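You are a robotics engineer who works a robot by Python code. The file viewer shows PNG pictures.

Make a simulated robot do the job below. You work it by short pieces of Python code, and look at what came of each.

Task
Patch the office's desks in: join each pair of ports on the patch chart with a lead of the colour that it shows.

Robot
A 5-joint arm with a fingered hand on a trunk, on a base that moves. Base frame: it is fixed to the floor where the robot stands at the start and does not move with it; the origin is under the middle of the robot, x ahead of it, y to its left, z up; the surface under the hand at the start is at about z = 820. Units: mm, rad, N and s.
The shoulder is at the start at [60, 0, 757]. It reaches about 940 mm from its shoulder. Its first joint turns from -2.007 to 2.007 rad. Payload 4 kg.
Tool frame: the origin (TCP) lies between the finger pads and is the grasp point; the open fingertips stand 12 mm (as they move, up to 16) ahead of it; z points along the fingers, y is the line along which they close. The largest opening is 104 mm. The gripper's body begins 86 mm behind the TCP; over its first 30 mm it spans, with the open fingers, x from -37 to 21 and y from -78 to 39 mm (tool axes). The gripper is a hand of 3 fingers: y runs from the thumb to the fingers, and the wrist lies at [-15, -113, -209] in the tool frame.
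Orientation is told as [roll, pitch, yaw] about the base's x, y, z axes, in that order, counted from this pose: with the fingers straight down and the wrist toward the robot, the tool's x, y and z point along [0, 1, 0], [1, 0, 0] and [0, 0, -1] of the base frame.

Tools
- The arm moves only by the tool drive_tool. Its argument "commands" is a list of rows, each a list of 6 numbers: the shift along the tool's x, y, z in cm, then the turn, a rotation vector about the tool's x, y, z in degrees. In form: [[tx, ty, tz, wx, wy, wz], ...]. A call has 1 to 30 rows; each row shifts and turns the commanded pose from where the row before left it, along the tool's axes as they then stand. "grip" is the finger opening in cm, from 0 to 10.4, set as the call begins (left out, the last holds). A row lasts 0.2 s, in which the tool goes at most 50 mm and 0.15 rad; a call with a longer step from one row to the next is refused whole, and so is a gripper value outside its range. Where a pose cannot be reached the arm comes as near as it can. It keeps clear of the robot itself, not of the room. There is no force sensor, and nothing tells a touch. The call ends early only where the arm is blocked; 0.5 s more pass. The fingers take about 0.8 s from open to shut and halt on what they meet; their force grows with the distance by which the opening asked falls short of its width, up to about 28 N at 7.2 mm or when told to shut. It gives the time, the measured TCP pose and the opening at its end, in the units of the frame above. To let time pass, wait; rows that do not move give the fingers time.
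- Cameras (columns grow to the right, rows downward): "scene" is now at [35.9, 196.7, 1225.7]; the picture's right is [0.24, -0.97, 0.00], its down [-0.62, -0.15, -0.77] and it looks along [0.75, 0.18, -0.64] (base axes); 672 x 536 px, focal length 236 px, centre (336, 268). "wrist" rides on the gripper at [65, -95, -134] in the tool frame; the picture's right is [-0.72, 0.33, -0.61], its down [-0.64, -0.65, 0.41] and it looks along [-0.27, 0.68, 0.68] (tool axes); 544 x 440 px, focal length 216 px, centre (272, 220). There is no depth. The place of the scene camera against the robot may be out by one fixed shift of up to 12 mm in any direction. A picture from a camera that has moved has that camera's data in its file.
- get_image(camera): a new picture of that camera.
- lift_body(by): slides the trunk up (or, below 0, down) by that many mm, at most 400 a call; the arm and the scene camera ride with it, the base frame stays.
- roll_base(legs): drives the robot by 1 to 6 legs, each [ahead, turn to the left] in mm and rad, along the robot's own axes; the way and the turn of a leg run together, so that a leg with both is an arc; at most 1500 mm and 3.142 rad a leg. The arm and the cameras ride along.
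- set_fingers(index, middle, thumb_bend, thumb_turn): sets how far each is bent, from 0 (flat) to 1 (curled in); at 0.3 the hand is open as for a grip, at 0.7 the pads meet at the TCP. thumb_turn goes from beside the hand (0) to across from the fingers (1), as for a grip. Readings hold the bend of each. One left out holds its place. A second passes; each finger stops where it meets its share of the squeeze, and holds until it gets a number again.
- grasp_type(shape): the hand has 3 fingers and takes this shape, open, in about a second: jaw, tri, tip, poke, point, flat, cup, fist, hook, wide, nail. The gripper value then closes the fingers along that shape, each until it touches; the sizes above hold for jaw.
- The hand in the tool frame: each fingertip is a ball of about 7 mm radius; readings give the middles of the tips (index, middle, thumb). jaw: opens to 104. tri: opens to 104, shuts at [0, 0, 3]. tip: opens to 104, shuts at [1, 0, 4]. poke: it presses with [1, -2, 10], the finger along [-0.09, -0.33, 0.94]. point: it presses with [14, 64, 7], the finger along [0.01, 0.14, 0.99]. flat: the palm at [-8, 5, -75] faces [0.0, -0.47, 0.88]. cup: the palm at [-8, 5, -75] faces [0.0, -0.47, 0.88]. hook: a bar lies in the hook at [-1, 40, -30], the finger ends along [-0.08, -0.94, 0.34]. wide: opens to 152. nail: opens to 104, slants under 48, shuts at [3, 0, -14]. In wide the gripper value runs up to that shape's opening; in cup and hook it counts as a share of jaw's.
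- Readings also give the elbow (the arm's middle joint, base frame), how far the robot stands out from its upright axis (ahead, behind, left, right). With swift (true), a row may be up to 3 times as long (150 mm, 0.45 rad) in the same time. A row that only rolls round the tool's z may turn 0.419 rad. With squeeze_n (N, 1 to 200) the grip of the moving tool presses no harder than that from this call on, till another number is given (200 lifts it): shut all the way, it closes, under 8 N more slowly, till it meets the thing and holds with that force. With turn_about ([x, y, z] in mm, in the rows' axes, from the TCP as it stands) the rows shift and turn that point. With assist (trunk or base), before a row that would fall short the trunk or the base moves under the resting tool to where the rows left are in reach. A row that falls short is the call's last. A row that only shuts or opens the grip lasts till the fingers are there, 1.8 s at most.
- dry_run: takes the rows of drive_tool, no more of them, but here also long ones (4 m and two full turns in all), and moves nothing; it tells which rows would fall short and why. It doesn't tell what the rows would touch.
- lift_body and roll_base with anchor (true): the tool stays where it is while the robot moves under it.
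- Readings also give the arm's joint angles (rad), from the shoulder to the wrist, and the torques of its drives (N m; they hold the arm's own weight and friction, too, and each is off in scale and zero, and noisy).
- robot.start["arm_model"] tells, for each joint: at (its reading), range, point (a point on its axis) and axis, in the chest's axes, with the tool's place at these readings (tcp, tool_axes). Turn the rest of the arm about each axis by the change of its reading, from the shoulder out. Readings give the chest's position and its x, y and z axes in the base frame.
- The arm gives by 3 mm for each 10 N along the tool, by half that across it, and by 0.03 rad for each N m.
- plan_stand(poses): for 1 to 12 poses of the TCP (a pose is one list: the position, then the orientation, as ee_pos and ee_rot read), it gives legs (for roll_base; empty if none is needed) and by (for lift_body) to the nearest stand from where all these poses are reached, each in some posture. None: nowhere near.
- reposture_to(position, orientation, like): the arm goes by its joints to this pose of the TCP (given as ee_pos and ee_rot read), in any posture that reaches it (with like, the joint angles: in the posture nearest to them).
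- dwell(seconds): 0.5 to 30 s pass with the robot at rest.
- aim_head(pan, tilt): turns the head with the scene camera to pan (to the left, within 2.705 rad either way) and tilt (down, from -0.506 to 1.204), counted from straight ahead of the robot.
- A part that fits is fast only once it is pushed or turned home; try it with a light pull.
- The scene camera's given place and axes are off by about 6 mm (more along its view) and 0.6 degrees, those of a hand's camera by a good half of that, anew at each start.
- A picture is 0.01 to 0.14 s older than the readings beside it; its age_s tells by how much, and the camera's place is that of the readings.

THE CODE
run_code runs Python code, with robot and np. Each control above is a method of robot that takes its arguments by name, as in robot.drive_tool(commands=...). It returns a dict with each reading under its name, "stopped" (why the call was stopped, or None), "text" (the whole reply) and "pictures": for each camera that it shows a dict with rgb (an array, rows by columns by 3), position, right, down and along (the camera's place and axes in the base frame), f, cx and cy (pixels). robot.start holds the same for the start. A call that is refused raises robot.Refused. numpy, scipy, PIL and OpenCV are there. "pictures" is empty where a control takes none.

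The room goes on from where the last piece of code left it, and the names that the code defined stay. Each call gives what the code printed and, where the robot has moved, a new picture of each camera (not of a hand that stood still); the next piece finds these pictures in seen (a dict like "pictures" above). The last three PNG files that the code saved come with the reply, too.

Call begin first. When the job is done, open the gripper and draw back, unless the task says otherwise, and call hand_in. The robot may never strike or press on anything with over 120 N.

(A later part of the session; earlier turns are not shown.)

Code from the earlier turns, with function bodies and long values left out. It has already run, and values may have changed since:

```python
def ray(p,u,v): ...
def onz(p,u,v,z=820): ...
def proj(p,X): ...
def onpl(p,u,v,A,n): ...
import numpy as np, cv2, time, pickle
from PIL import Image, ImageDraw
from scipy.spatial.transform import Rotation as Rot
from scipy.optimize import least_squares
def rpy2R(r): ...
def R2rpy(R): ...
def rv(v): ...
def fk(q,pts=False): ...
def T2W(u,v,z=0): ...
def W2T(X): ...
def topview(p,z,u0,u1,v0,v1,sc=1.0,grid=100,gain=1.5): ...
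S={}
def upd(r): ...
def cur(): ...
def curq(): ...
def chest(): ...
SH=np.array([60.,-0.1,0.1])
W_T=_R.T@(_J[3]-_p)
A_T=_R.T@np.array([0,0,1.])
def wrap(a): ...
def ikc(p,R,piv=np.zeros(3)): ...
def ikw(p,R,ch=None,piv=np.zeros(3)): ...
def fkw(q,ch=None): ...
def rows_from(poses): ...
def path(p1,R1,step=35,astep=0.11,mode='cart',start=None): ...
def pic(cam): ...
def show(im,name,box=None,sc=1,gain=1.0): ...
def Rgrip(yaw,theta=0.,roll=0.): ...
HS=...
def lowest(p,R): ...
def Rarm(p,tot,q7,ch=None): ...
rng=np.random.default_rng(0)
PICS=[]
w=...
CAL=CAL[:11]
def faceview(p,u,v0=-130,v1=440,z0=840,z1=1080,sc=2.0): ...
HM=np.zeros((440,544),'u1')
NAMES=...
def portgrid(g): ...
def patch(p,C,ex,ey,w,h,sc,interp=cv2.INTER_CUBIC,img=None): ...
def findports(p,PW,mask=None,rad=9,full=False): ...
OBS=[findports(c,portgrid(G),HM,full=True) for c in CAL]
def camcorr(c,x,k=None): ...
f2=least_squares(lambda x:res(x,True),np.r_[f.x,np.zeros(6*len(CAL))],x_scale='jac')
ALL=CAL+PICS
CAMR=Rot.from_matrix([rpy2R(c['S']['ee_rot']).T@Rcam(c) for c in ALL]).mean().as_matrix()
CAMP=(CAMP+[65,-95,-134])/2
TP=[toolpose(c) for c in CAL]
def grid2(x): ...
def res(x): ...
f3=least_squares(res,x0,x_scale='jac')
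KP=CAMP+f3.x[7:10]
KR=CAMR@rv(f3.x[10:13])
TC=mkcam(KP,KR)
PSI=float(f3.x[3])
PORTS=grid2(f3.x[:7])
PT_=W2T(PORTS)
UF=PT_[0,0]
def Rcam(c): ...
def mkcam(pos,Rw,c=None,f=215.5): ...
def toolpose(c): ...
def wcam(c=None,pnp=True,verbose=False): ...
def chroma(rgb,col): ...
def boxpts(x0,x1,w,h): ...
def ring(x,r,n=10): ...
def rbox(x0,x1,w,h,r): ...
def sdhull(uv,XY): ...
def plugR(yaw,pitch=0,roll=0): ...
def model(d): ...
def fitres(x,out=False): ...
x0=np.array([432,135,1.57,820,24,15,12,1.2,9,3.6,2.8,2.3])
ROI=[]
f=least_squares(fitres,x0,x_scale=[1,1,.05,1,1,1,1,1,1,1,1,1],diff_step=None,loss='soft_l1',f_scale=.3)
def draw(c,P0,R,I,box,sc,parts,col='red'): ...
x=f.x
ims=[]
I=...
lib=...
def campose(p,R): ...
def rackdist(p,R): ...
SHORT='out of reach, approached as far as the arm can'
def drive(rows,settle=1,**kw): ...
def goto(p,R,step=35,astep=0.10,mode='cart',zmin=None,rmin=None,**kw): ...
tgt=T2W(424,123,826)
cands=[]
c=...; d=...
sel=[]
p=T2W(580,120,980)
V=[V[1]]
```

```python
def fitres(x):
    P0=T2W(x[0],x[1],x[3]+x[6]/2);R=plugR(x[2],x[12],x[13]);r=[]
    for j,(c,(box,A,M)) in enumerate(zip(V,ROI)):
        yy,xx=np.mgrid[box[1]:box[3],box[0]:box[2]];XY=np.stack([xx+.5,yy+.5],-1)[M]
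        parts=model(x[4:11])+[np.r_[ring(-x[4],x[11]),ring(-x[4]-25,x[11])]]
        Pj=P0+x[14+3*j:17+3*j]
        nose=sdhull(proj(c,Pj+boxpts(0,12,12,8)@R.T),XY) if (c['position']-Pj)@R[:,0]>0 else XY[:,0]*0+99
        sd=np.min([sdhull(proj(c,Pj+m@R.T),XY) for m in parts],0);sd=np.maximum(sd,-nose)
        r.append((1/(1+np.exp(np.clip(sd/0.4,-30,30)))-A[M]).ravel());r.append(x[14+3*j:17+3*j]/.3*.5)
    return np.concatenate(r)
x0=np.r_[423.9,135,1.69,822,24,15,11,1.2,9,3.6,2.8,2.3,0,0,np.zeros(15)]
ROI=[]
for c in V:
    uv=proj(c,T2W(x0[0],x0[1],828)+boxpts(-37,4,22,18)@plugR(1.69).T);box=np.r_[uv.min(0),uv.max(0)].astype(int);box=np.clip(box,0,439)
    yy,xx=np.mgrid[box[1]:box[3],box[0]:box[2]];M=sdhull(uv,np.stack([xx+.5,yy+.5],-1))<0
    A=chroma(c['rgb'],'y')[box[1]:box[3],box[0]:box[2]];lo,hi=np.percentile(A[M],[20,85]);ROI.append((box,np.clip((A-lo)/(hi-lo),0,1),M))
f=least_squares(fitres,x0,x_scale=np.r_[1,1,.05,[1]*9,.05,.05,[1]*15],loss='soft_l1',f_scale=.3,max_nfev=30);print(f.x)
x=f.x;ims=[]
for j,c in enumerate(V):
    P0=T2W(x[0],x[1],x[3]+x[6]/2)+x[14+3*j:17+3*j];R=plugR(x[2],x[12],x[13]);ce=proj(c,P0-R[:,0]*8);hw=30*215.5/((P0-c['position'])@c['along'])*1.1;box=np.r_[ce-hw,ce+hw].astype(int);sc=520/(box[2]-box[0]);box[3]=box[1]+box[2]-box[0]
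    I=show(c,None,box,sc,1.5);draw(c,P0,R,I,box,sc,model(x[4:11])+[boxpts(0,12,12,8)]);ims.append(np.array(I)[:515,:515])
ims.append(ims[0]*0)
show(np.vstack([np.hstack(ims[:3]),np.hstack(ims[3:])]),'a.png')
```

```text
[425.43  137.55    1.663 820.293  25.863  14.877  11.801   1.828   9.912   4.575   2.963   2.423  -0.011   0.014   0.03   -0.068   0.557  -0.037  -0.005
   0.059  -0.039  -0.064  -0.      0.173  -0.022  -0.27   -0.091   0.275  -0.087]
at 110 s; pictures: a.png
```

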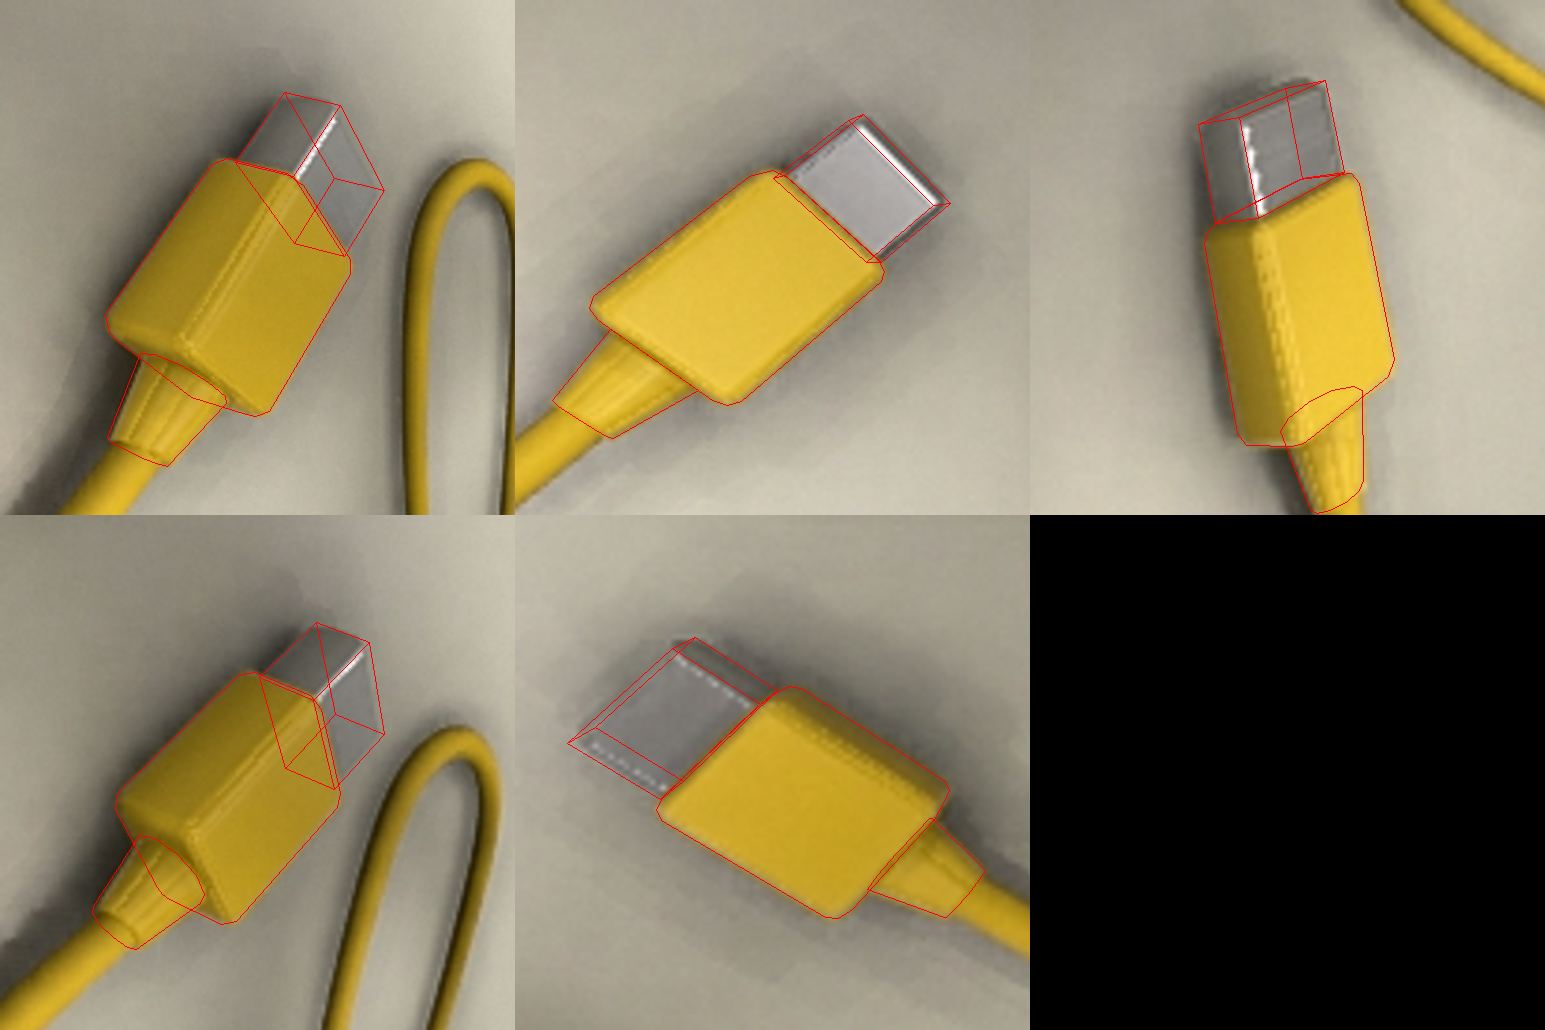

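```python
ZT=820.2
def base():
    c,C=chest(); t=W2T(c); return np.array([t[0],t[1],wrap(np.arctan2(C[1,0],C[0,0])-PSI)])
p=T2W(480,50,1020);goto(p,Rarm(p,2.5,0),zmin=850)
print(base(),cur()[0],S['ee_rot'],S['stands out'])
t0=time.time();ts=S['time_s']
r=upd(robot.roll_base(legs=[[0,-0.6]],anchor=True));print(r['text'],time.time()-t0,S['time_s']-ts,base())
t0=time.time();ts=S['time_s']
r=upd(robot.roll_base(legs=[[60,0]],anchor=True));print(r['text'],time.time()-t0,S['time_s']-ts,base())
```

```text
[-0.458  1.338 -0.455] [ 410.   255.6 1022. ] [-0.002, 0.005, 0.596] [458.0, 286.0, 326.0, 326.0]
time_s: 113.0
ee_pos: [411.2, 254.1, 1021.3]
ee_rot: [0.004, 0.007, 0.594]
opening: 30.4
shape: tip
bend: [0.58, 0.93, 0.58, 1.0]
fingertips: [[0.0, 22.4, 4.4], [-8.6, -3.4, -47.2], [0.4, -22.3, 2.8]]
joint angles: [-0.668, -0.206, 0.0, 1.841, 0.0, 0.867, 0.005]
joint torques: [-0.11, -6.16, 0.1, -8.74, -0.04, -0.71, 0.09]
elbow: [33.9, -20.1, 1216.8]
trunk travel left (down, up): [-390.0, 600.0]
robot x, y, heading: [0.5, 2.5, -0.07]
stands out: [439.0, 286.0, 326.0, 326.0]
chest position: [-1.2, 0.9, 876.3]
chest axes: [[0.9975, -0.0706, 0.0001], [0.0706, 0.9975, -0.0001], [-0.0001, 0.0001, 1.0]]
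head pan, tilt: [0.298, 0.6]
cut short: leg 1 1.163160800933838 1.5999999999999943 [-0.682  1.336 -0.526]
time_s: 114.0
ee_pos: [411.1, 253.2, 1020.6]
ee_rot: [0.009, 0.006, 0.6]
opening: 30.4
shape: tip
bend: [0.58, 0.93, 0.58, 1.0]
fingertips: [[0.0, 22.4, 4.4], [-8.6, -3.4, -47.2], [0.4, -22.3, 2.8]]
joint angles: [-0.684, -0.239, 0.0, 1.873, 0.0, 0.867, 0.017]
joint torques: [-0.01, -5.29, -0.01, -9.28, -0.01, -0.6, 0.07]
elbow: [35.9, -34.5, 1218.6]
trunk travel left (down, up): [-390.0, 600.0]
robot x, y, heading: [11.9, 0.6, -0.068]
stands out: [426.0, 286.0, 326.0, 326.0]
chest position: [13.1, -1.4, 877.8]
chest axes: [[0.9976, -0.0699, 0.0003], [0.0699, 0.9976, 0.0], [-0.0003, 0.0001, 1.0]]
head pan, tilt: [0.298, 0.6]
cut short: leg 1 0.5858678817749023 1.0 [11.149 -7.02  -0.525]
at 114 s; pictures: scene, wrist
```

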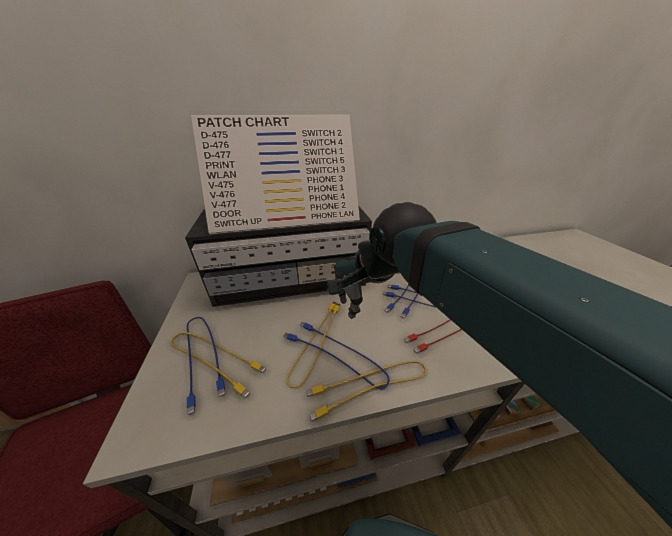

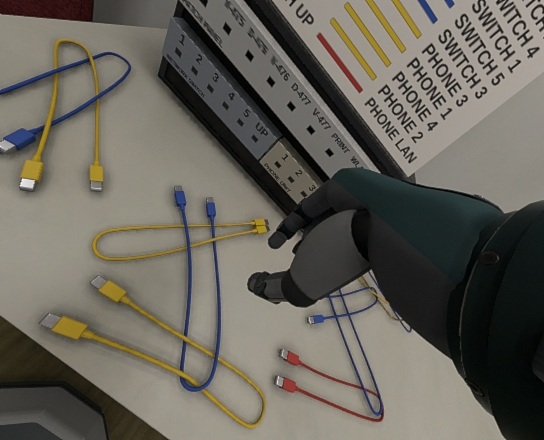

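```python
p=T2W(430,0,1050);goto(p,Rarm(p,3.0,0),zmin=850,mode='joint')
c,C=chest()
p=c+C@np.array([60+430*np.cos(-1.3),430*np.sin(-1.3),150]);goto(p,Rarm(p,3.4,0.8),mode='joint',zmin=900)
w1=wcam(pnp=False)
upd(robot.aim_head(pan=1.57,tilt=1.2));s1=pic('scene');print(S['stands out'],S['head pan, tilt'])
def robview(p,z,R_=450,sc=0.8):
    c,C=chest();n=int(2*R_*sc);yy,xx=np.meshgrid(R_-(np.arange(n)+.5)/sc,R_-(np.arange(n)+.5)/sc)
    X=np.stack([xx,yy,0*xx],-1)@C.T+[c[0],c[1],z];uv=proj(p,X)
    im=cv2.remap(p['rgb'],(uv[...,0]-.5).astype('f4'),(uv[...,1]-.5).astype('f4'),cv2.INTER_CUBIC);I=show(im,None,gain=2.5);d=ImageDraw.Draw(I)
    d.rectangle([(R_-326)*sc,(R_-286)*sc,(R_+326)*sc,(R_+286)*sc],outline='red');d.ellipse([(R_-286)*sc,(R_-286)*sc,(R_+286)*sc,(R_+286)*sc],outline='cyan');return np.array(I)
show(np.hstack([robview(s1,100),robview(w1,100)]),'a.png')
```

```text
[286.0, 286.0, 326.0, 550.0] [1.569, 1.201]
at 124 s; pictures: scene, wrist, a.png
```

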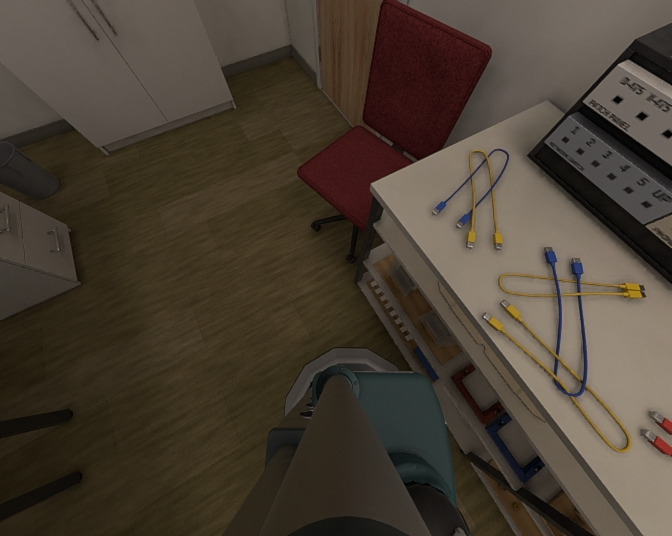

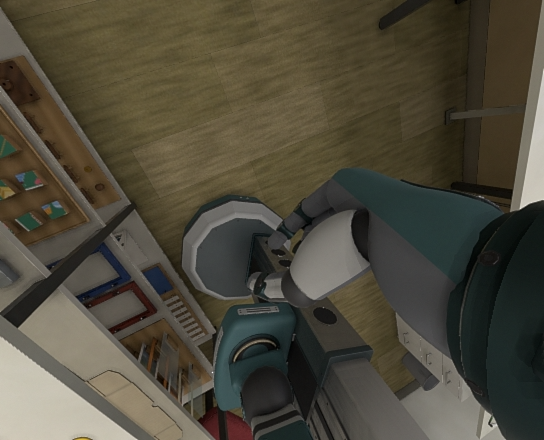

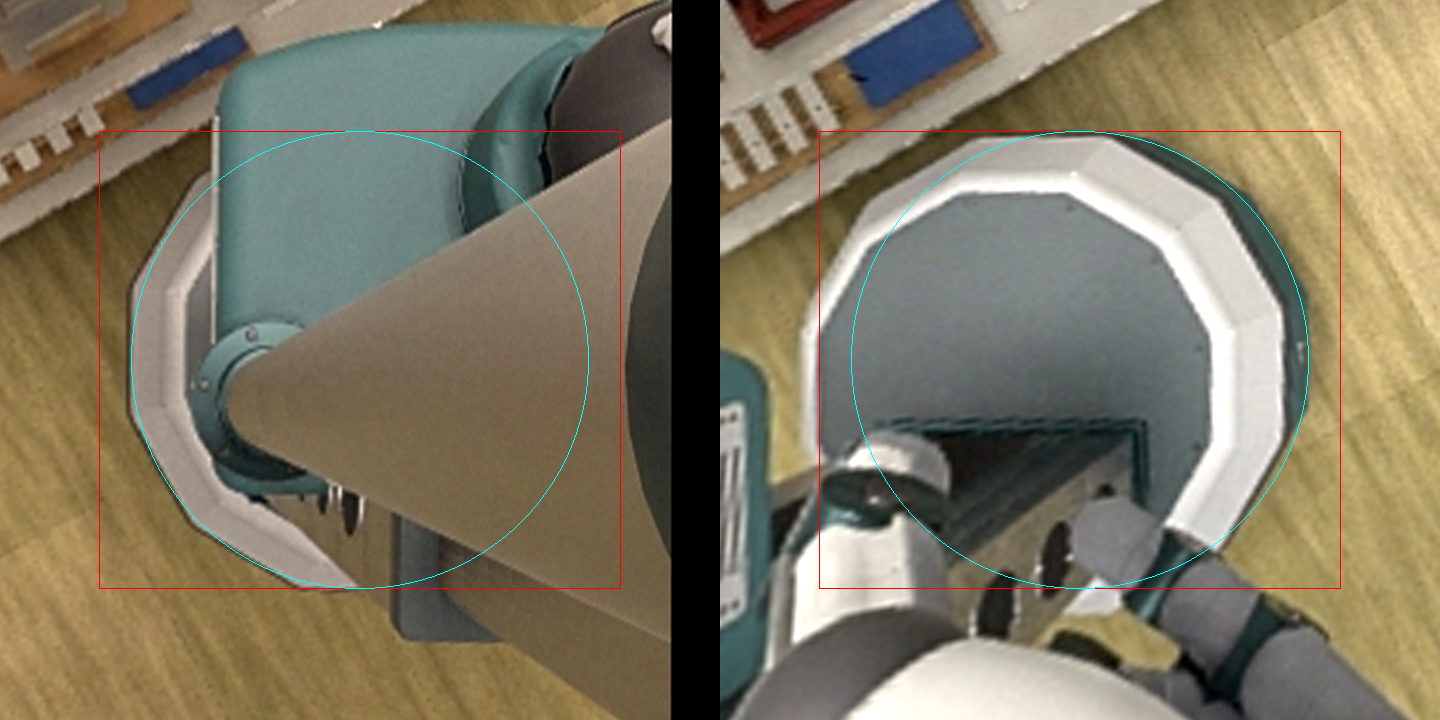

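```python
lib=r'''
import itertools
def base():
    c,C=chest(); t=W2T(c); return np.array([t[0],t[1],wrap(np.arctan2(C[1,0],C[0,0])-PSI)])
def chof(b,z=None): return T2W(b[0],b[1],chest()[0][2] if z is None else z),rv([0,0,b[2]+PSI])
def shoulder(b): return np.array([b[0]+60*np.cos(b[2]),b[1]+60*np.sin(b[2])])
_a=np.linspace(0,2*np.pi,48,endpoint=False)
ENV=np.r_[np.stack([292*np.cos(_a),292*np.sin(_a)],1),[[x,y] for x in(-100,0,100) for y in(-326,326)]]
def ulimit(v): return np.interp(v,[-3000,560,640,800,900,1060,1150,1300,3000],[366,366,385,360,312,312,380,500,500])
def bclear(b):
    c,s_=np.cos(b[2]),np.sin(b[2]); u=b[0]+c*ENV[:,0]-s_*ENV[:,1]; v=b[1]+s_*ENV[:,0]+c*ENV[:,1]
    return (ulimit(v)-u).min()
def legsim(b,legs,ds=40,da=0.12):
    b=np.array(b,float);out=[b.copy()]
    for d,a in legs:
        n=int(max(abs(d)/ds,abs(a)/da))+1
        for i in range(n):
            b=b+[d/n*np.cos(b[2]+a/n/2),d/n*np.sin(b[2]+a/n/2),a/n];out.append(b.copy())
    return np.array(out)
def planbase(goal,H0=None,H1=None,margin=12,free_h=False):
    "legs to goal (u,v,heading); with H0,H1 the hand is to stay near the line between these (u,v)"
    b0=base();goal=np.array(goal,float);best=None;m0=min(margin,bclear(b0)-1,bclear(goal)-1)
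    for d0,d1 in itertools.product((0,50,110,200),(0,50,110,200)):
        A=b0[:2]-d0*np.array([np.cos(b0[2]),np.sin(b0[2])]);B=goal[:2]-d1*np.array([np.cos(goal[2]),np.sin(goal[2])])
        vias=[None]
        if H0 is not None and np.linalg.norm(B-A)>250: vias+=[np.array([u,A[1]+(B[1]-A[1])*t]) for u in(0,-60,-130,-200) for t in(.2,.35,.5,.7)]
        for via in vias:
            pts=[A]+([via] if via is not None else [])+[B]
            for dirs in itertools.product((1,-1),repeat=len(pts)-1):
                legs=[(-d0,0)] if d0 else [];h=b0[2]
                for a,b,sg in zip(pts[:-1],pts[1:],dirs):
                    e=b-a;L=np.linalg.norm(e)
                    if L<3: continue
                    hn=np.arctan2(e[1]*sg,e[0]*sg); legs+=[(0,(hn-h) if H0 is not None else wrap(hn-h)),(sg*L,0)];h=hn
                legs.append((0,(goal[2]-h) if H0 is not None else wrap(goal[2]-h)))
                if d1: legs.append((d1,0))
                legs=[l for l in legs if abs(l[0])>1 or abs(l[1])>0.004]
                cost=sum(abs(d)+abs(a)*(600 if H0 is not None else 250)+40 for d,a in legs)
                if best and cost>=best[0]: continue
                B_=legsim(b0,legs)
                if min(bclear(b) for b in B_)<m0 or B_[:,0].min()<-420: continue
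                if H0 is not None:
                    ok=True
                    for b in B_:
                        e=handat(b,b0,goal,H0,H1)-shoulder(b);r_=np.linalg.norm(e)
                        if not(300<r_<860) or abs(np.arctan2(e[1],e[0])-b[2])>1.72: ok=False;break
                    if not ok: continue
                best=(cost,legs)
    if best is None: raise ValueError('no base plan')
    return best[1]
def handat(b,b0,b1,H0,H1):
    e=b1[:2]-b0[:2];t=np.clip((b[:2]-b0[:2])@e/max(e@e,1),0,1); return np.array(H0[:2])*(1-t)+np.array(H1[:2])*t
def roll(legs,**kw):
    r=upd(robot.roll_base(legs=[[float(d),float(a)] for d,a in legs],**kw))
    if r['stopped'] or 'cut short' in r: raise RuntimeError('base: %s'%r['text'])
    return r
def armstate():
    q=curq(); return q[1]+q[2]+q[3],q[4]
def tuck(z=1080,rad=400):
    p,R=cur();c,C=chest();sh=c+C@SH;tot,q7=armstate()
    if p[2]<z-60: p=np.r_[p[:2],z-60];e=p[:2]-sh[:2];r_=np.linalg.norm(e);p[:2]=sh[:2]+e*min(1,(max(r_-40,rad))/r_);goto(p,Rarm(p,tot,q7))
    e=p[:2]-sh[:2];p=np.r_[sh[:2]+e/np.linalg.norm(e)*rad,z];goto(p,Rarm(p,2.6,np.clip(q7,-1.3,1.3)),mode='joint',step=42,astep=.125)
def movebase(goal,tol=6,atol=0.03):
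    "empty hand, arm tucked"
    for it in range(3):
        e=base()-goal
        if np.linalg.norm(e[:2])<tol and abs(wrap(e[2]))<atol: break
        legs=planbase(goal)
        for k,l in enumerate(legs):
            if l[0]>0 and k==len(legs)-1:
                b=base();l=((np.array(goal[:2])-b[:2])@[np.cos(b[2]),np.sin(b[2])],0)
            roll([l])
        if np.linalg.norm((base()-goal)[:2])<25: break
    return base()
def stanceline(p,R):
    "a point on the wrist axis and its level direction, table frame"
    a=W2T(R@A_T)[:2];return W2T(p+R@W_T)[:2],a/np.linalg.norm(a)
def stance(p,R,heading,ub=10,dist=None):
    W,a=stanceline(p,R)
    t=(W[0]-ub-60*np.cos(heading))/a[0] if dist is None else dist
    s_=W-a*t;return np.array([s_[0]-60*np.cos(heading),s_[1]-60*np.sin(heading),heading]),t
PD=[25.9,14.9,11.8,1.8,9.9,4.55,2.95]
PARTS=[rbox(-PD[0],0,PD[1],PD[2],PD[3]),np.r_[ring(-PD[0],PD[5]),ring(-PD[0]-PD[4],PD[6])],np.r_[ring(-30,2.4),ring(-44,2.4)]]
NOSE=boxpts(0,12,11.7,8)
def handmask(c,grow=1.5):
    M=np.zeros((440*4,544*4),'u1');tips=np.array(c['S']['fingertips']);ti=proj(TC,tips[0]);tt=proj(TC,tips[2])+[-0.7,0]
    def cap(a,b,r0,r1):
        for t in np.linspace(0,1,12): cv2.circle(M,tuple(int(x) for x in (a+(b-a)*t)*4),int((r0+(r1-r0)*t+grow)*4),1,-1)
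    cap(ti,np.array([330,197.]),7.6,15);cap(tt,np.array([300,290.]),10.5,16)
    cv2.fillPoly(M,[np.array([[283,290],[290,255],[320,215],[322,175],[340,163],[400,170],[510,200],[544,190],[544,440],[490,440],[445,375],[370,275],[310,312],[290,308]])*4],1)
    return cv2.resize(M,(544,440),interpolation=cv2.INTER_NEAREST)
def silres(c,P0,R,XY,A):
    sd=np.min([sdhull(proj(c,P0+m@R.T),XY) for m in PARTS],0)
    if (c['position']-P0)@R[:,0]>0: sd=np.maximum(sd,-sdhull(proj(c,P0+NOSE@R.T),XY))
    return 1/(1+np.exp(np.clip(sd/0.45,-30,30)))-A
def silroi(c,col,P0,R,band,mask=None):
    uv=proj(c,P0+np.r_[PARTS[0],PARTS[1]]@R.T);H,W=c['rgb'].shape[:2]
    b=np.r_[np.maximum(uv.min(0)-band-1,0),np.minimum(uv.max(0)+band+1,[W,H])].astype(int)
    yy,xx=np.mgrid[b[1]:b[3],b[0]:b[2]];XY=np.stack([xx+.5,yy+.5],-1)
    sd=np.min([sdhull(proj(c,P0+m@R.T),XY) for m in PARTS[:2]],0);M=sd<band
    if mask is not None: M&=mask[b[1]:b[3],b[0]:b[2]]==0
    A=chroma(c['rgb'][b[1]:b[3],b[0]:b[2]],col);hi=np.percentile(A[M],80);lo=np.percentile(A[M],12);lo=max(lo,-0.15)
    return XY[M],np.clip((A[M]-lo)/(hi-lo),0,1)
def plugpose(x):
    "x: u,v of the body's front, yaw, lift, pitch, roll"
    x=np.r_[x,np.zeros(6-len(x))];return T2W(x[0],x[1],ZT+5.9+x[3]),plugR(x[2],x[4],x[5])
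def fittable(cs,col,x0,search=0,free=False,name=None,side=False):
    if isinstance(cs,dict): cs=[cs]
    masks=[handmask(c) if c['rgb'].shape[0]==440 else None for c in cs];x=np.r_[x0,np.zeros(6-len(x0))].astype(float)
    if search:
        c=cs[-1];A=np.clip((chroma(c['rgb'],col)-0.2)/0.35,0,1).astype('f4')
        if masks[-1] is not None: A[masks[-1]>0]=0.35
        pin=np.array([[a,b,4] for a in np.arange(-24,-1,3.) for b in(-5,-2,2,5)]+[[a,0,1] for a in np.arange(-44,-26,2.)])
        pout=np.array([[a,b,0] for a in(6,9) for b in(-5,-2,2,5)]+[[a,b,0] for a in np.arange(-42,0,3.) for b in(-14,14)]+[[a,b,0] for a in(-38,-41) for b in(-8,8)])
        g=np.arange(-search,search+.1,1.5);D=np.array([[a,b] for a in g for b in g]);best=(-9,)
        for dy in np.arange(-.36,.37,.06):
            P0,R=plugpose(x+[0,0,dy,0,0,0]);P0=P0+13*(R[:,0]-plugpose(x)[1][:,0]);Ps=P0+T2W(D[:,0],D[:,1],0)
            sc=0
            for pts,sg in((pin,1),(pout,-1)):
                uv=proj(c,Ps[:,None]+pts@R.T).astype('f4')-.5;sc=sc+sg*cv2.remap(A,uv[...,0],uv[...,1],cv2.INTER_LINEAR).mean(1)
            sc=sc-np.linalg.norm(D,axis=1)*0.002;k=sc.argmax()
            if sc[k]>best[0]: best=(sc[k],W2T(Ps[k]),x[2]+dy)
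        x[:2]=best[1][:2];x[2]=best[2]
    n=6 if free else 3;xp=x.copy()
    for band in(5,3):
        rois=[silroi(c,col,*plugpose(x),band,m) for c,m in zip(cs,masks)]
        def res(y):
            P0,R=plugpose(np.r_[y,x[n:]]);r=[silres(c,P0,R,*roi) for c,roi in zip(cs,rois)]
            if free: r.append((y[3:]-xp[3:])/[3,.2,.2])
            return np.concatenate(r)
        f=least_squares(res,x[:n],x_scale=[1,1,.05,1,.05,.05][:n],loss='soft_l1',f_scale=.25,max_nfev=25);x[:n]=f.x
    q=np.sqrt((f.fun**2).mean())
    if name: overlay([(c,)+plugpose(x) for c in cs],name)
    return x,q
def overlay(items,name,size=600,hw_mm=42,gain=1.6,ports=()):
    ims=[]
    for c,P0,R in items:
        ce=proj(c,P0-R[:,0]*6);hw=int(hw_mm*c['f']/((P0-c['position'])@c['along']));box=np.r_[ce.astype(int)-hw,ce.astype(int)+hw];sc=size/(2*hw)
        I=show(c,None,box,1,gain).resize((size,size),Image.BICUBIC);draw(c,P0,R,I,box,sc,PARTS[:2]+[NOSE],'red' if not isred(c,P0,R) else 'cyan');d=ImageDraw.Draw(I)
        for i in ports:
            uv=(proj(c,PORTS[i]+T2W(np.zeros(5),np.array([-1,1,1,-1,-1])*6.4,np.array([-1,-1,1,1,-1])*4.5))-box[:2])*sc;d.line([tuple(a) for a in uv],fill='lime')
        ims.append(np.array(I))
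    im=np.hstack(ims)
    if name: show(im,name)
    return im
def isred(c,P0,R):
    uv=proj(c,P0-R[:,0]*8).astype(int);H,W=c['rgb'].shape[:2];a=c['rgb'][np.clip(uv[1],0,H-1),np.clip(uv[0],0,W-1)].astype(float);return a[0]>2*a[1] and a[0]>2*a[2]
def draw(c,P0,R,I,box,sc,parts,col='red'):
    d=ImageDraw.Draw(I)
    for m in parts:
        uv=(proj(c,P0+m@R.T)-box[:2])*sc
        if len(m)==8:
            for i in range(8):
                for j in (1,2,4):
                    if i<i^j: d.line([tuple(uv[i]),tuple(uv[i^j])],fill=col)
        else:
            h=cv2.convexHull(uv.astype('f4'))[:,0];d.line([tuple(a) for a in np.r_[h,h[:1]]],fill=col)
PINCH=np.array([0.3,0,3.5])
def grasppose(x,theta,back=15,h=8,skew=0):
    P0,Rp=plugpose(x);R=Rgrip(x[2]+skew,theta);pc=P0-Rp[:,0]*back;pc[2]=max(pc[2]+h-5.9,ZT+h);return pc-R@PINCH,R
def levelR(p,theta,yaw0,sg=1):
    "the feasible orientation at p with level pinch and lean theta; gives R and its yaw"
    y=yaw0
    for _ in range(20):
        R=Rgrip(y,theta);W,a=stanceline(p,R);e=W2T(p+R@(W_T-A_T*(W_T@A_T)))[:2]-shoulder(base());d=wrap(np.arctan2(e[1],e[0])-np.arctan2(a[1],a[0]));y+=d
        if abs(d)<1e-5:break
    return Rgrip(y,theta),y
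'''
open('lib5.py','w').write(lib);exec(lib)
TH=np.radians(52)
x,q=fittable(V[1:],'y',[420,130,1.57],search=15);print(x,q)
gp,gR=grasppose(x,TH);b,t=stance(gp,gR,-0.6,ub=-10);print(b,t,lowest(gp,gR),bclear(b),ikw(gp,gR,chof(b,1000)))
for n in('P4','S1','D475','DOOR'):
    i=NAMES.index(n);R=Rgrip(0,TH);p=PORTS[i]-T2W(15,0,-2)-R@PINCH
    for h in(0,-0.76):
        bb,t=stance(p,R,h,ub=10);print(n,bb,t,bclear(bb),ikw(p,R,chof(bb,1000))[:2])
print(planbase(b))
```

```text
[425.426 137.543   1.669   0.      0.      0.   ] 0.09127609200430921
[ -10.    -402.776   -0.6  ] 472.6918482530314 (np.float64(819.6557660362553), 0) 84.43352482759497 (array([-1.506,  0.729,  1.857, -0.501,  1.131]), True, array([[-0.324,  0.851, -0.414],
       [ 0.524,  0.526,  0.67 ],
       [ 0.788, -0.   , -0.616]]), np.float64(-8.361067263671392e-06))
P4 [ 10.    556.066   0.   ] 669.2509990026659 64.0 (array([0.763, 1.118, 0.781, 0.185, 1.131]), True)
P4 [ 10.    613.188  -0.76 ] 692.0937964705249 55.960478631462536 (array([0.003, 1.288, 0.453, 0.344, 1.131]), True)
S1 [ 10.    943.043   0.   ] 669.2509990026659 10.0 (array([0.763, 1.118, 0.781, 0.185, 1.131]), True)
S1 [  10.    1000.165   -0.76 ] 692.0937964705249 10.09417467620301 (array([0.003, 1.288, 0.453, 0.344, 1.131]), True)
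D475 [ 10.    930.045   0.   ] 669.2509990026659 10.0 (array([0.763, 1.048, 0.646, 0.391, 1.131]), True)
D475 [ 10.    987.167  -0.76 ] 692.0937964705249 10.09417467620301 (array([0.003, 1.275, 0.214, 0.595, 1.131]), np.False_)
DOOR [ 10.    530.045   0.   ] 669.2509990026662 64.0 (array([0.763, 1.048, 0.646, 0.391, 1.131]), True)
DOOR [ 10.    587.167  -0.76 ] 692.0937964705251 60.026190535566 (array([0.003, 1.275, 0.214, 0.595, 1.131]), np.False_)
[(0, np.float64(-1.0987959928108264)), (np.float64(396.190355886193), 0), (0, np.float64(1.0243177618042019))]
at 124 s; pictures: none, as the robot has not moved
```

```python
t0=time.time()
upd(robot.lift_body(by=float(975-chest()[0][2])))
tuck();print(movebase(b),b)
def look(X):
    c,C=chest();d=C.T@(np.asarray(X)-c)-[-50,160,430];pan=np.arctan2(d[1],d[0]);tilt=np.arctan2(-d[2],np.hypot(d[0],d[1]))
    for _ in range(2):
        upd(robot.aim_head(pan=float(np.clip(pan,-2.7,2.7)),tilt=float(np.clip(tilt,-.5,1.2))))
        if abs(S['head pan, tilt'][0]-pan)<0.05:break
R,y=levelR(gp,TH,x[2]);print(y,x[2])
hp=gp+[0,0,200];goto(hp,R,mode='joint',zmin=900,rmin=50,grip=2.8)
goto(gp+[0,0,70],R,zmin=870)
look(gp)
w=wcam(verbose=True);x1,q=fittable(w,'y',x[:3],search=9,name='a.png');print(x1,q,time.time()-t0)
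```

```text
Traceback (most recent call last):
  File "code24", line 4, in <module>
    tuck();print(movebase(b),b)
    ~~~~^^
ValueError: target out of reach [ 1.389 -0.307  2.038  0.869  0.796]
at 125 s; pictures: scene, wrist
```

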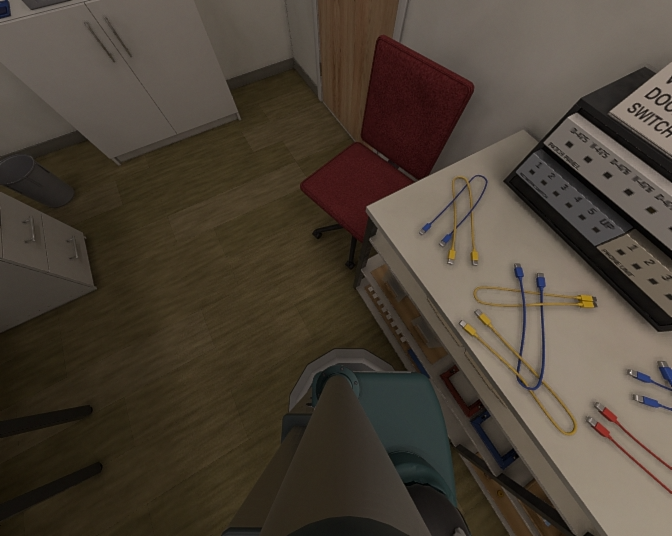

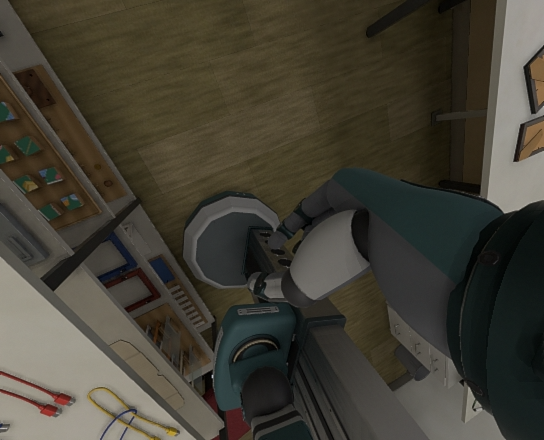

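```python
lib=open('lib5.py').read().replace("def tuck(z=1080,rad=400)","def tuck(z=1060,rad=440)")
lib+=r'''
def look(X):
    c,C=chest();d=C.T@(np.asarray(X)-c)-[-50,160,430];pan=np.arctan2(d[1],d[0]);tilt=np.arctan2(-d[2],np.hypot(d[0],d[1]))
    for _ in range(2):
        upd(robot.aim_head(pan=float(np.clip(pan,-2.7,2.7)),tilt=float(np.clip(tilt,-.5,1.2))))
        if abs(S['head pan, tilt'][0]-pan)<0.05:break
'''
open('lib5.py','w').write(lib);exec(lib)
t0=time.time()
tuck();print(movebase(b),b)
R,y=levelR(gp,TH,x[2]);print(y,x[2])
hp=gp+[0,0,200];goto(hp,R,mode='joint',zmin=900,rmin=50,grip=2.8)
goto(gp+[0,0,70],R,zmin=870)
look(gp)
w=wcam(verbose=True);x1,q=fittable(w,'y',x[:3],search=9,name='a.png');print(x1,q,time.time()-t0)
```

```text
[  -7.5   -400.42    -0.596] [ -10.    -402.776   -0.6  ]
1.6694301265623679 1.668689674510357
pnp 20 [-0.083 -0.144 -0.093] [-1.546 -0.583  0.297] rms 0.013743299732670758
[425.827 137.237   1.649   0.      0.      0.   ] 0.11215077975571171 23.54138970375061
at 151 s; pictures: scene, wrist, a.png
```

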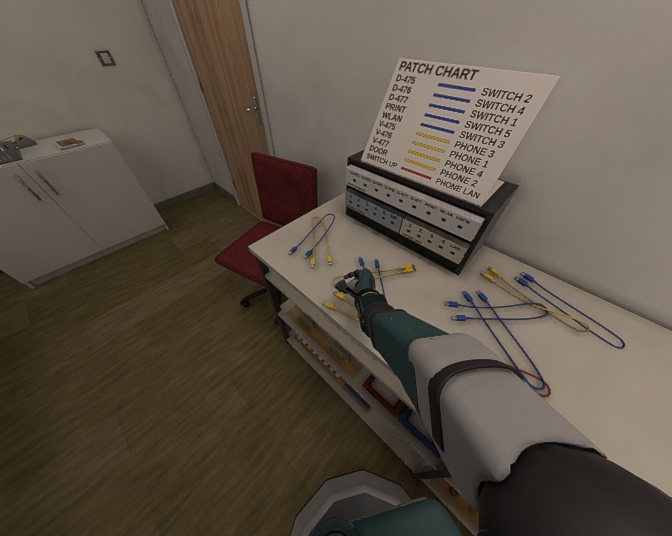

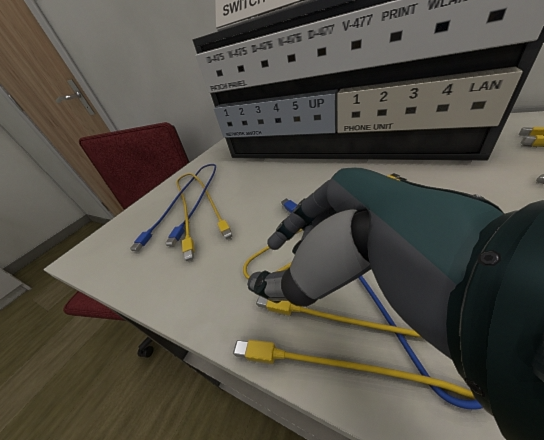

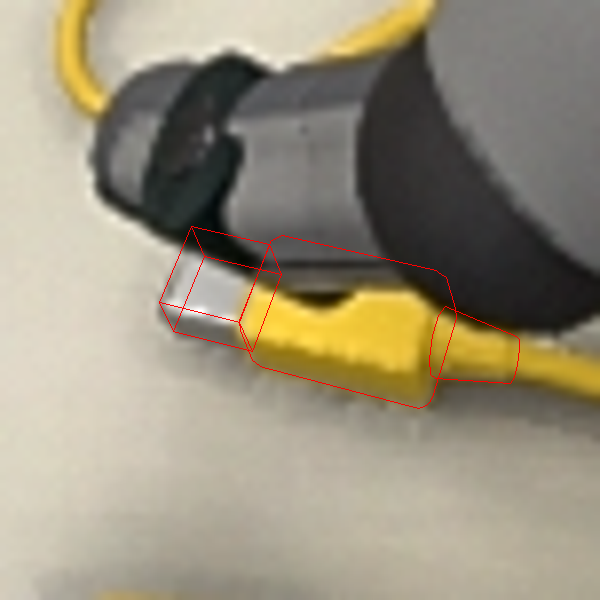

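```python
def nudge(d,n=None,dR=None,step=8,**kw):
    "shift by d (base frame), keeping the lean and the roll as far as five joints allow"
    p,R=cur();R=ikw(p,R)[2];R1=R if dR is None else dR@R
    rows,poses=path(p+np.asarray(d,float),R1,step=step,astep=0.05,start=(p,R))
    return drive(rows,**kw)
gp,gR=grasppose(x1,TH);R,y=levelR(gp,TH,x1[2])
goto(gp+[0,0,22],R,step=15)
w=wcam(verbose=True);x2,q=fittable(w,'y',x1[:3]);print(x2,q,w['tp']-gp,Rot.from_matrix(w['tR']@R.T).as_rotvec())
nudge(gp-w['tp'],step=6)
w2=wcam(verbose=True);x3,q=fittable(w2,'y',x1[:3]);print(x3,q,w2['tp']-gp,S['fingertips'],S['joint torques'])
overlay([(w,)+plugpose(x2),(w2,)+plugpose(x3)],'a.png')
```

```text
pnp 15 [-0.213 -0.479  0.232] [-1.913 -0.754 -0.359] rms 0.0218639691083558
[425.098 137.563   1.707   0.      0.      0.   ] 0.15525917395753022 [-0.494  0.719 20.111] [-0.001 -0.001  0.002]
pnp 13 [ 0.292 -0.939  0.236] [-1.442 -0.778 -0.686] rms 0.015223992989031316
[425.317 137.353   1.689   0.      0.      0.   ] 0.11507176465235715 [0.734 0.002 1.116] [[-0.2, 20.1, 4.4], [-8.6, -3.4, -47.2], [0.4, -22.3, 2.8]] [0.69, -15.59, -0.02, -6.47, -0.01, -0.85, -0.04]
at 153 s; pictures: scene, wrist, a.png
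```

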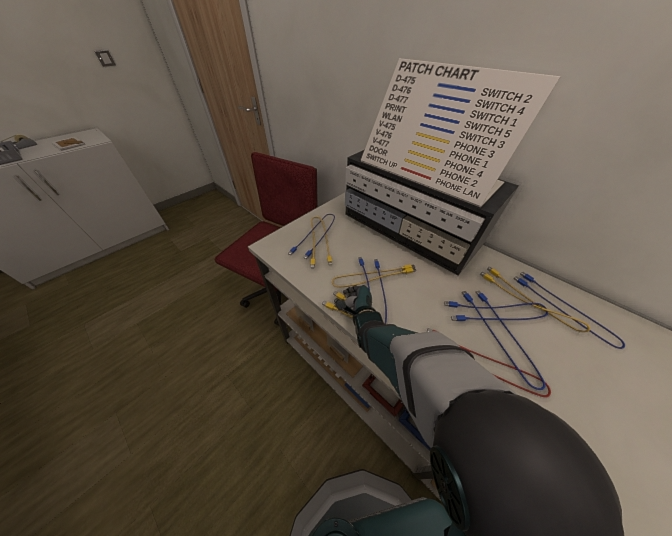

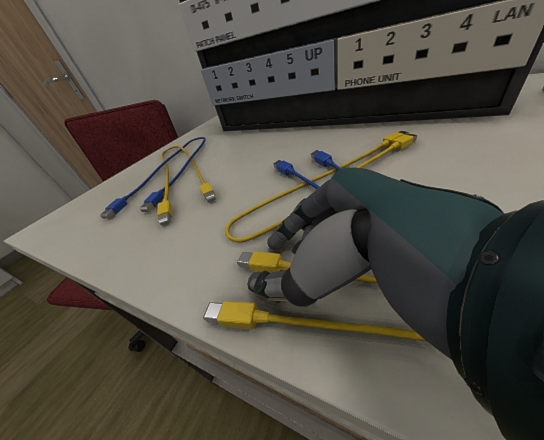

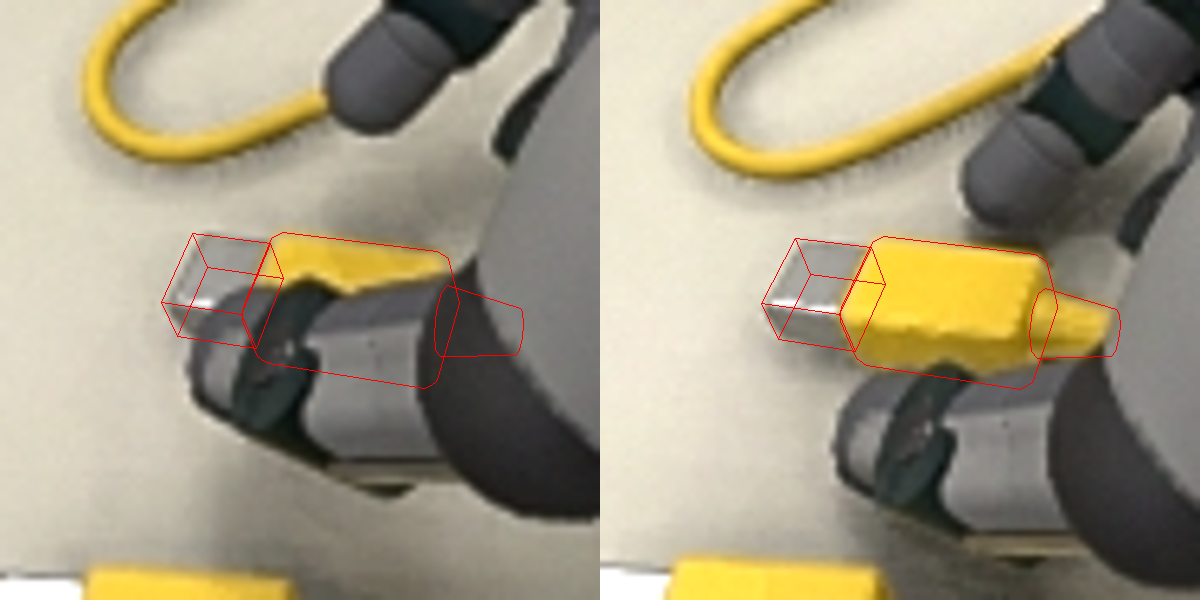

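```python
nudge([0,0,-1.5]);w3=wcam();print(w3['tp']-gp,S['fingertips'],S['joint torques'])
r=drive([[0]*6],grip=0);print(r['text'])
w4=wcam();x4,q=fittable(w4,'y',x3[:3],free=True);print(x4,q,w4['tp']-gp)
nudge([0,0,40],step=8)
w5=wcam();print(S['fingertips'],S['opening'])
P0,Rp=plugpose(x4);hP=w4['tR'].T@(P0-w4['tp']);hR=w4['tR'].T@Rp;print(hP)
overlay([(w4,P0,Rp),(w5,w5['tp']+w5['tR']@hP,w5['tR']@hR)],'a.png')
```

```text
[0.479 0.178 0.384] [[-0.2, 20.1, 4.4], [-8.6, -3.4, -47.2], [0.7, -21.9, 2.9]] [-0.13, -15.27, 0.11, -5.56, -0.01, -0.35, -0.07]
time_s: 154.3
ee_pos: [331.4, 295.4, 831.4]
ee_rot: [0.908, -0.001, 0.552]
opening: 11.0
shape: tip
bend: [0.64, 0.93, 0.64, 1.0]
fingertips: [[-0.7, 12.9, 4.6], [-8.6, -3.4, -47.2], [0.5, -15.6, 3.0]]
joint angles: [-1.503, 0.66, 0.0, 1.88, 0.0, -0.456, 1.131]
joint torques: [0.07, -14.94, -0.04, -5.42, -0.03, -0.25, -0.13]
elbow: [278.6, -138.7, 1220.3]
joints allow a turn about the tool's z of: [0.0, 0.0]
trunk travel left (down, up): [-487.0, 503.0]
robot x, y, heading: [167.2, -360.8, -0.145]
stands out: [286.0, 286.0, 697.0, 326.0]
chest position: [169.4, -362.9, 973.5]
chest axes: [[0.9899, -0.1417, 0.0], [0.1417, 0.9899, 0.0], [0.0, 0.0, 1.0]]
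head pan, tilt: [1.349, 0.826]
[430.258 139.892   1.367  -7.421  -0.501  -0.358] 0.22438960824007603 [0.414 0.35  0.341]
[[0.9, 10.6, 4.6], [-8.3, -3.0, -56.9], [0.5, -13.9, 1.8]] 10.8
[ 3.092  4.48  23.066]
at 156 s; pictures: scene, wrist, a.png
```

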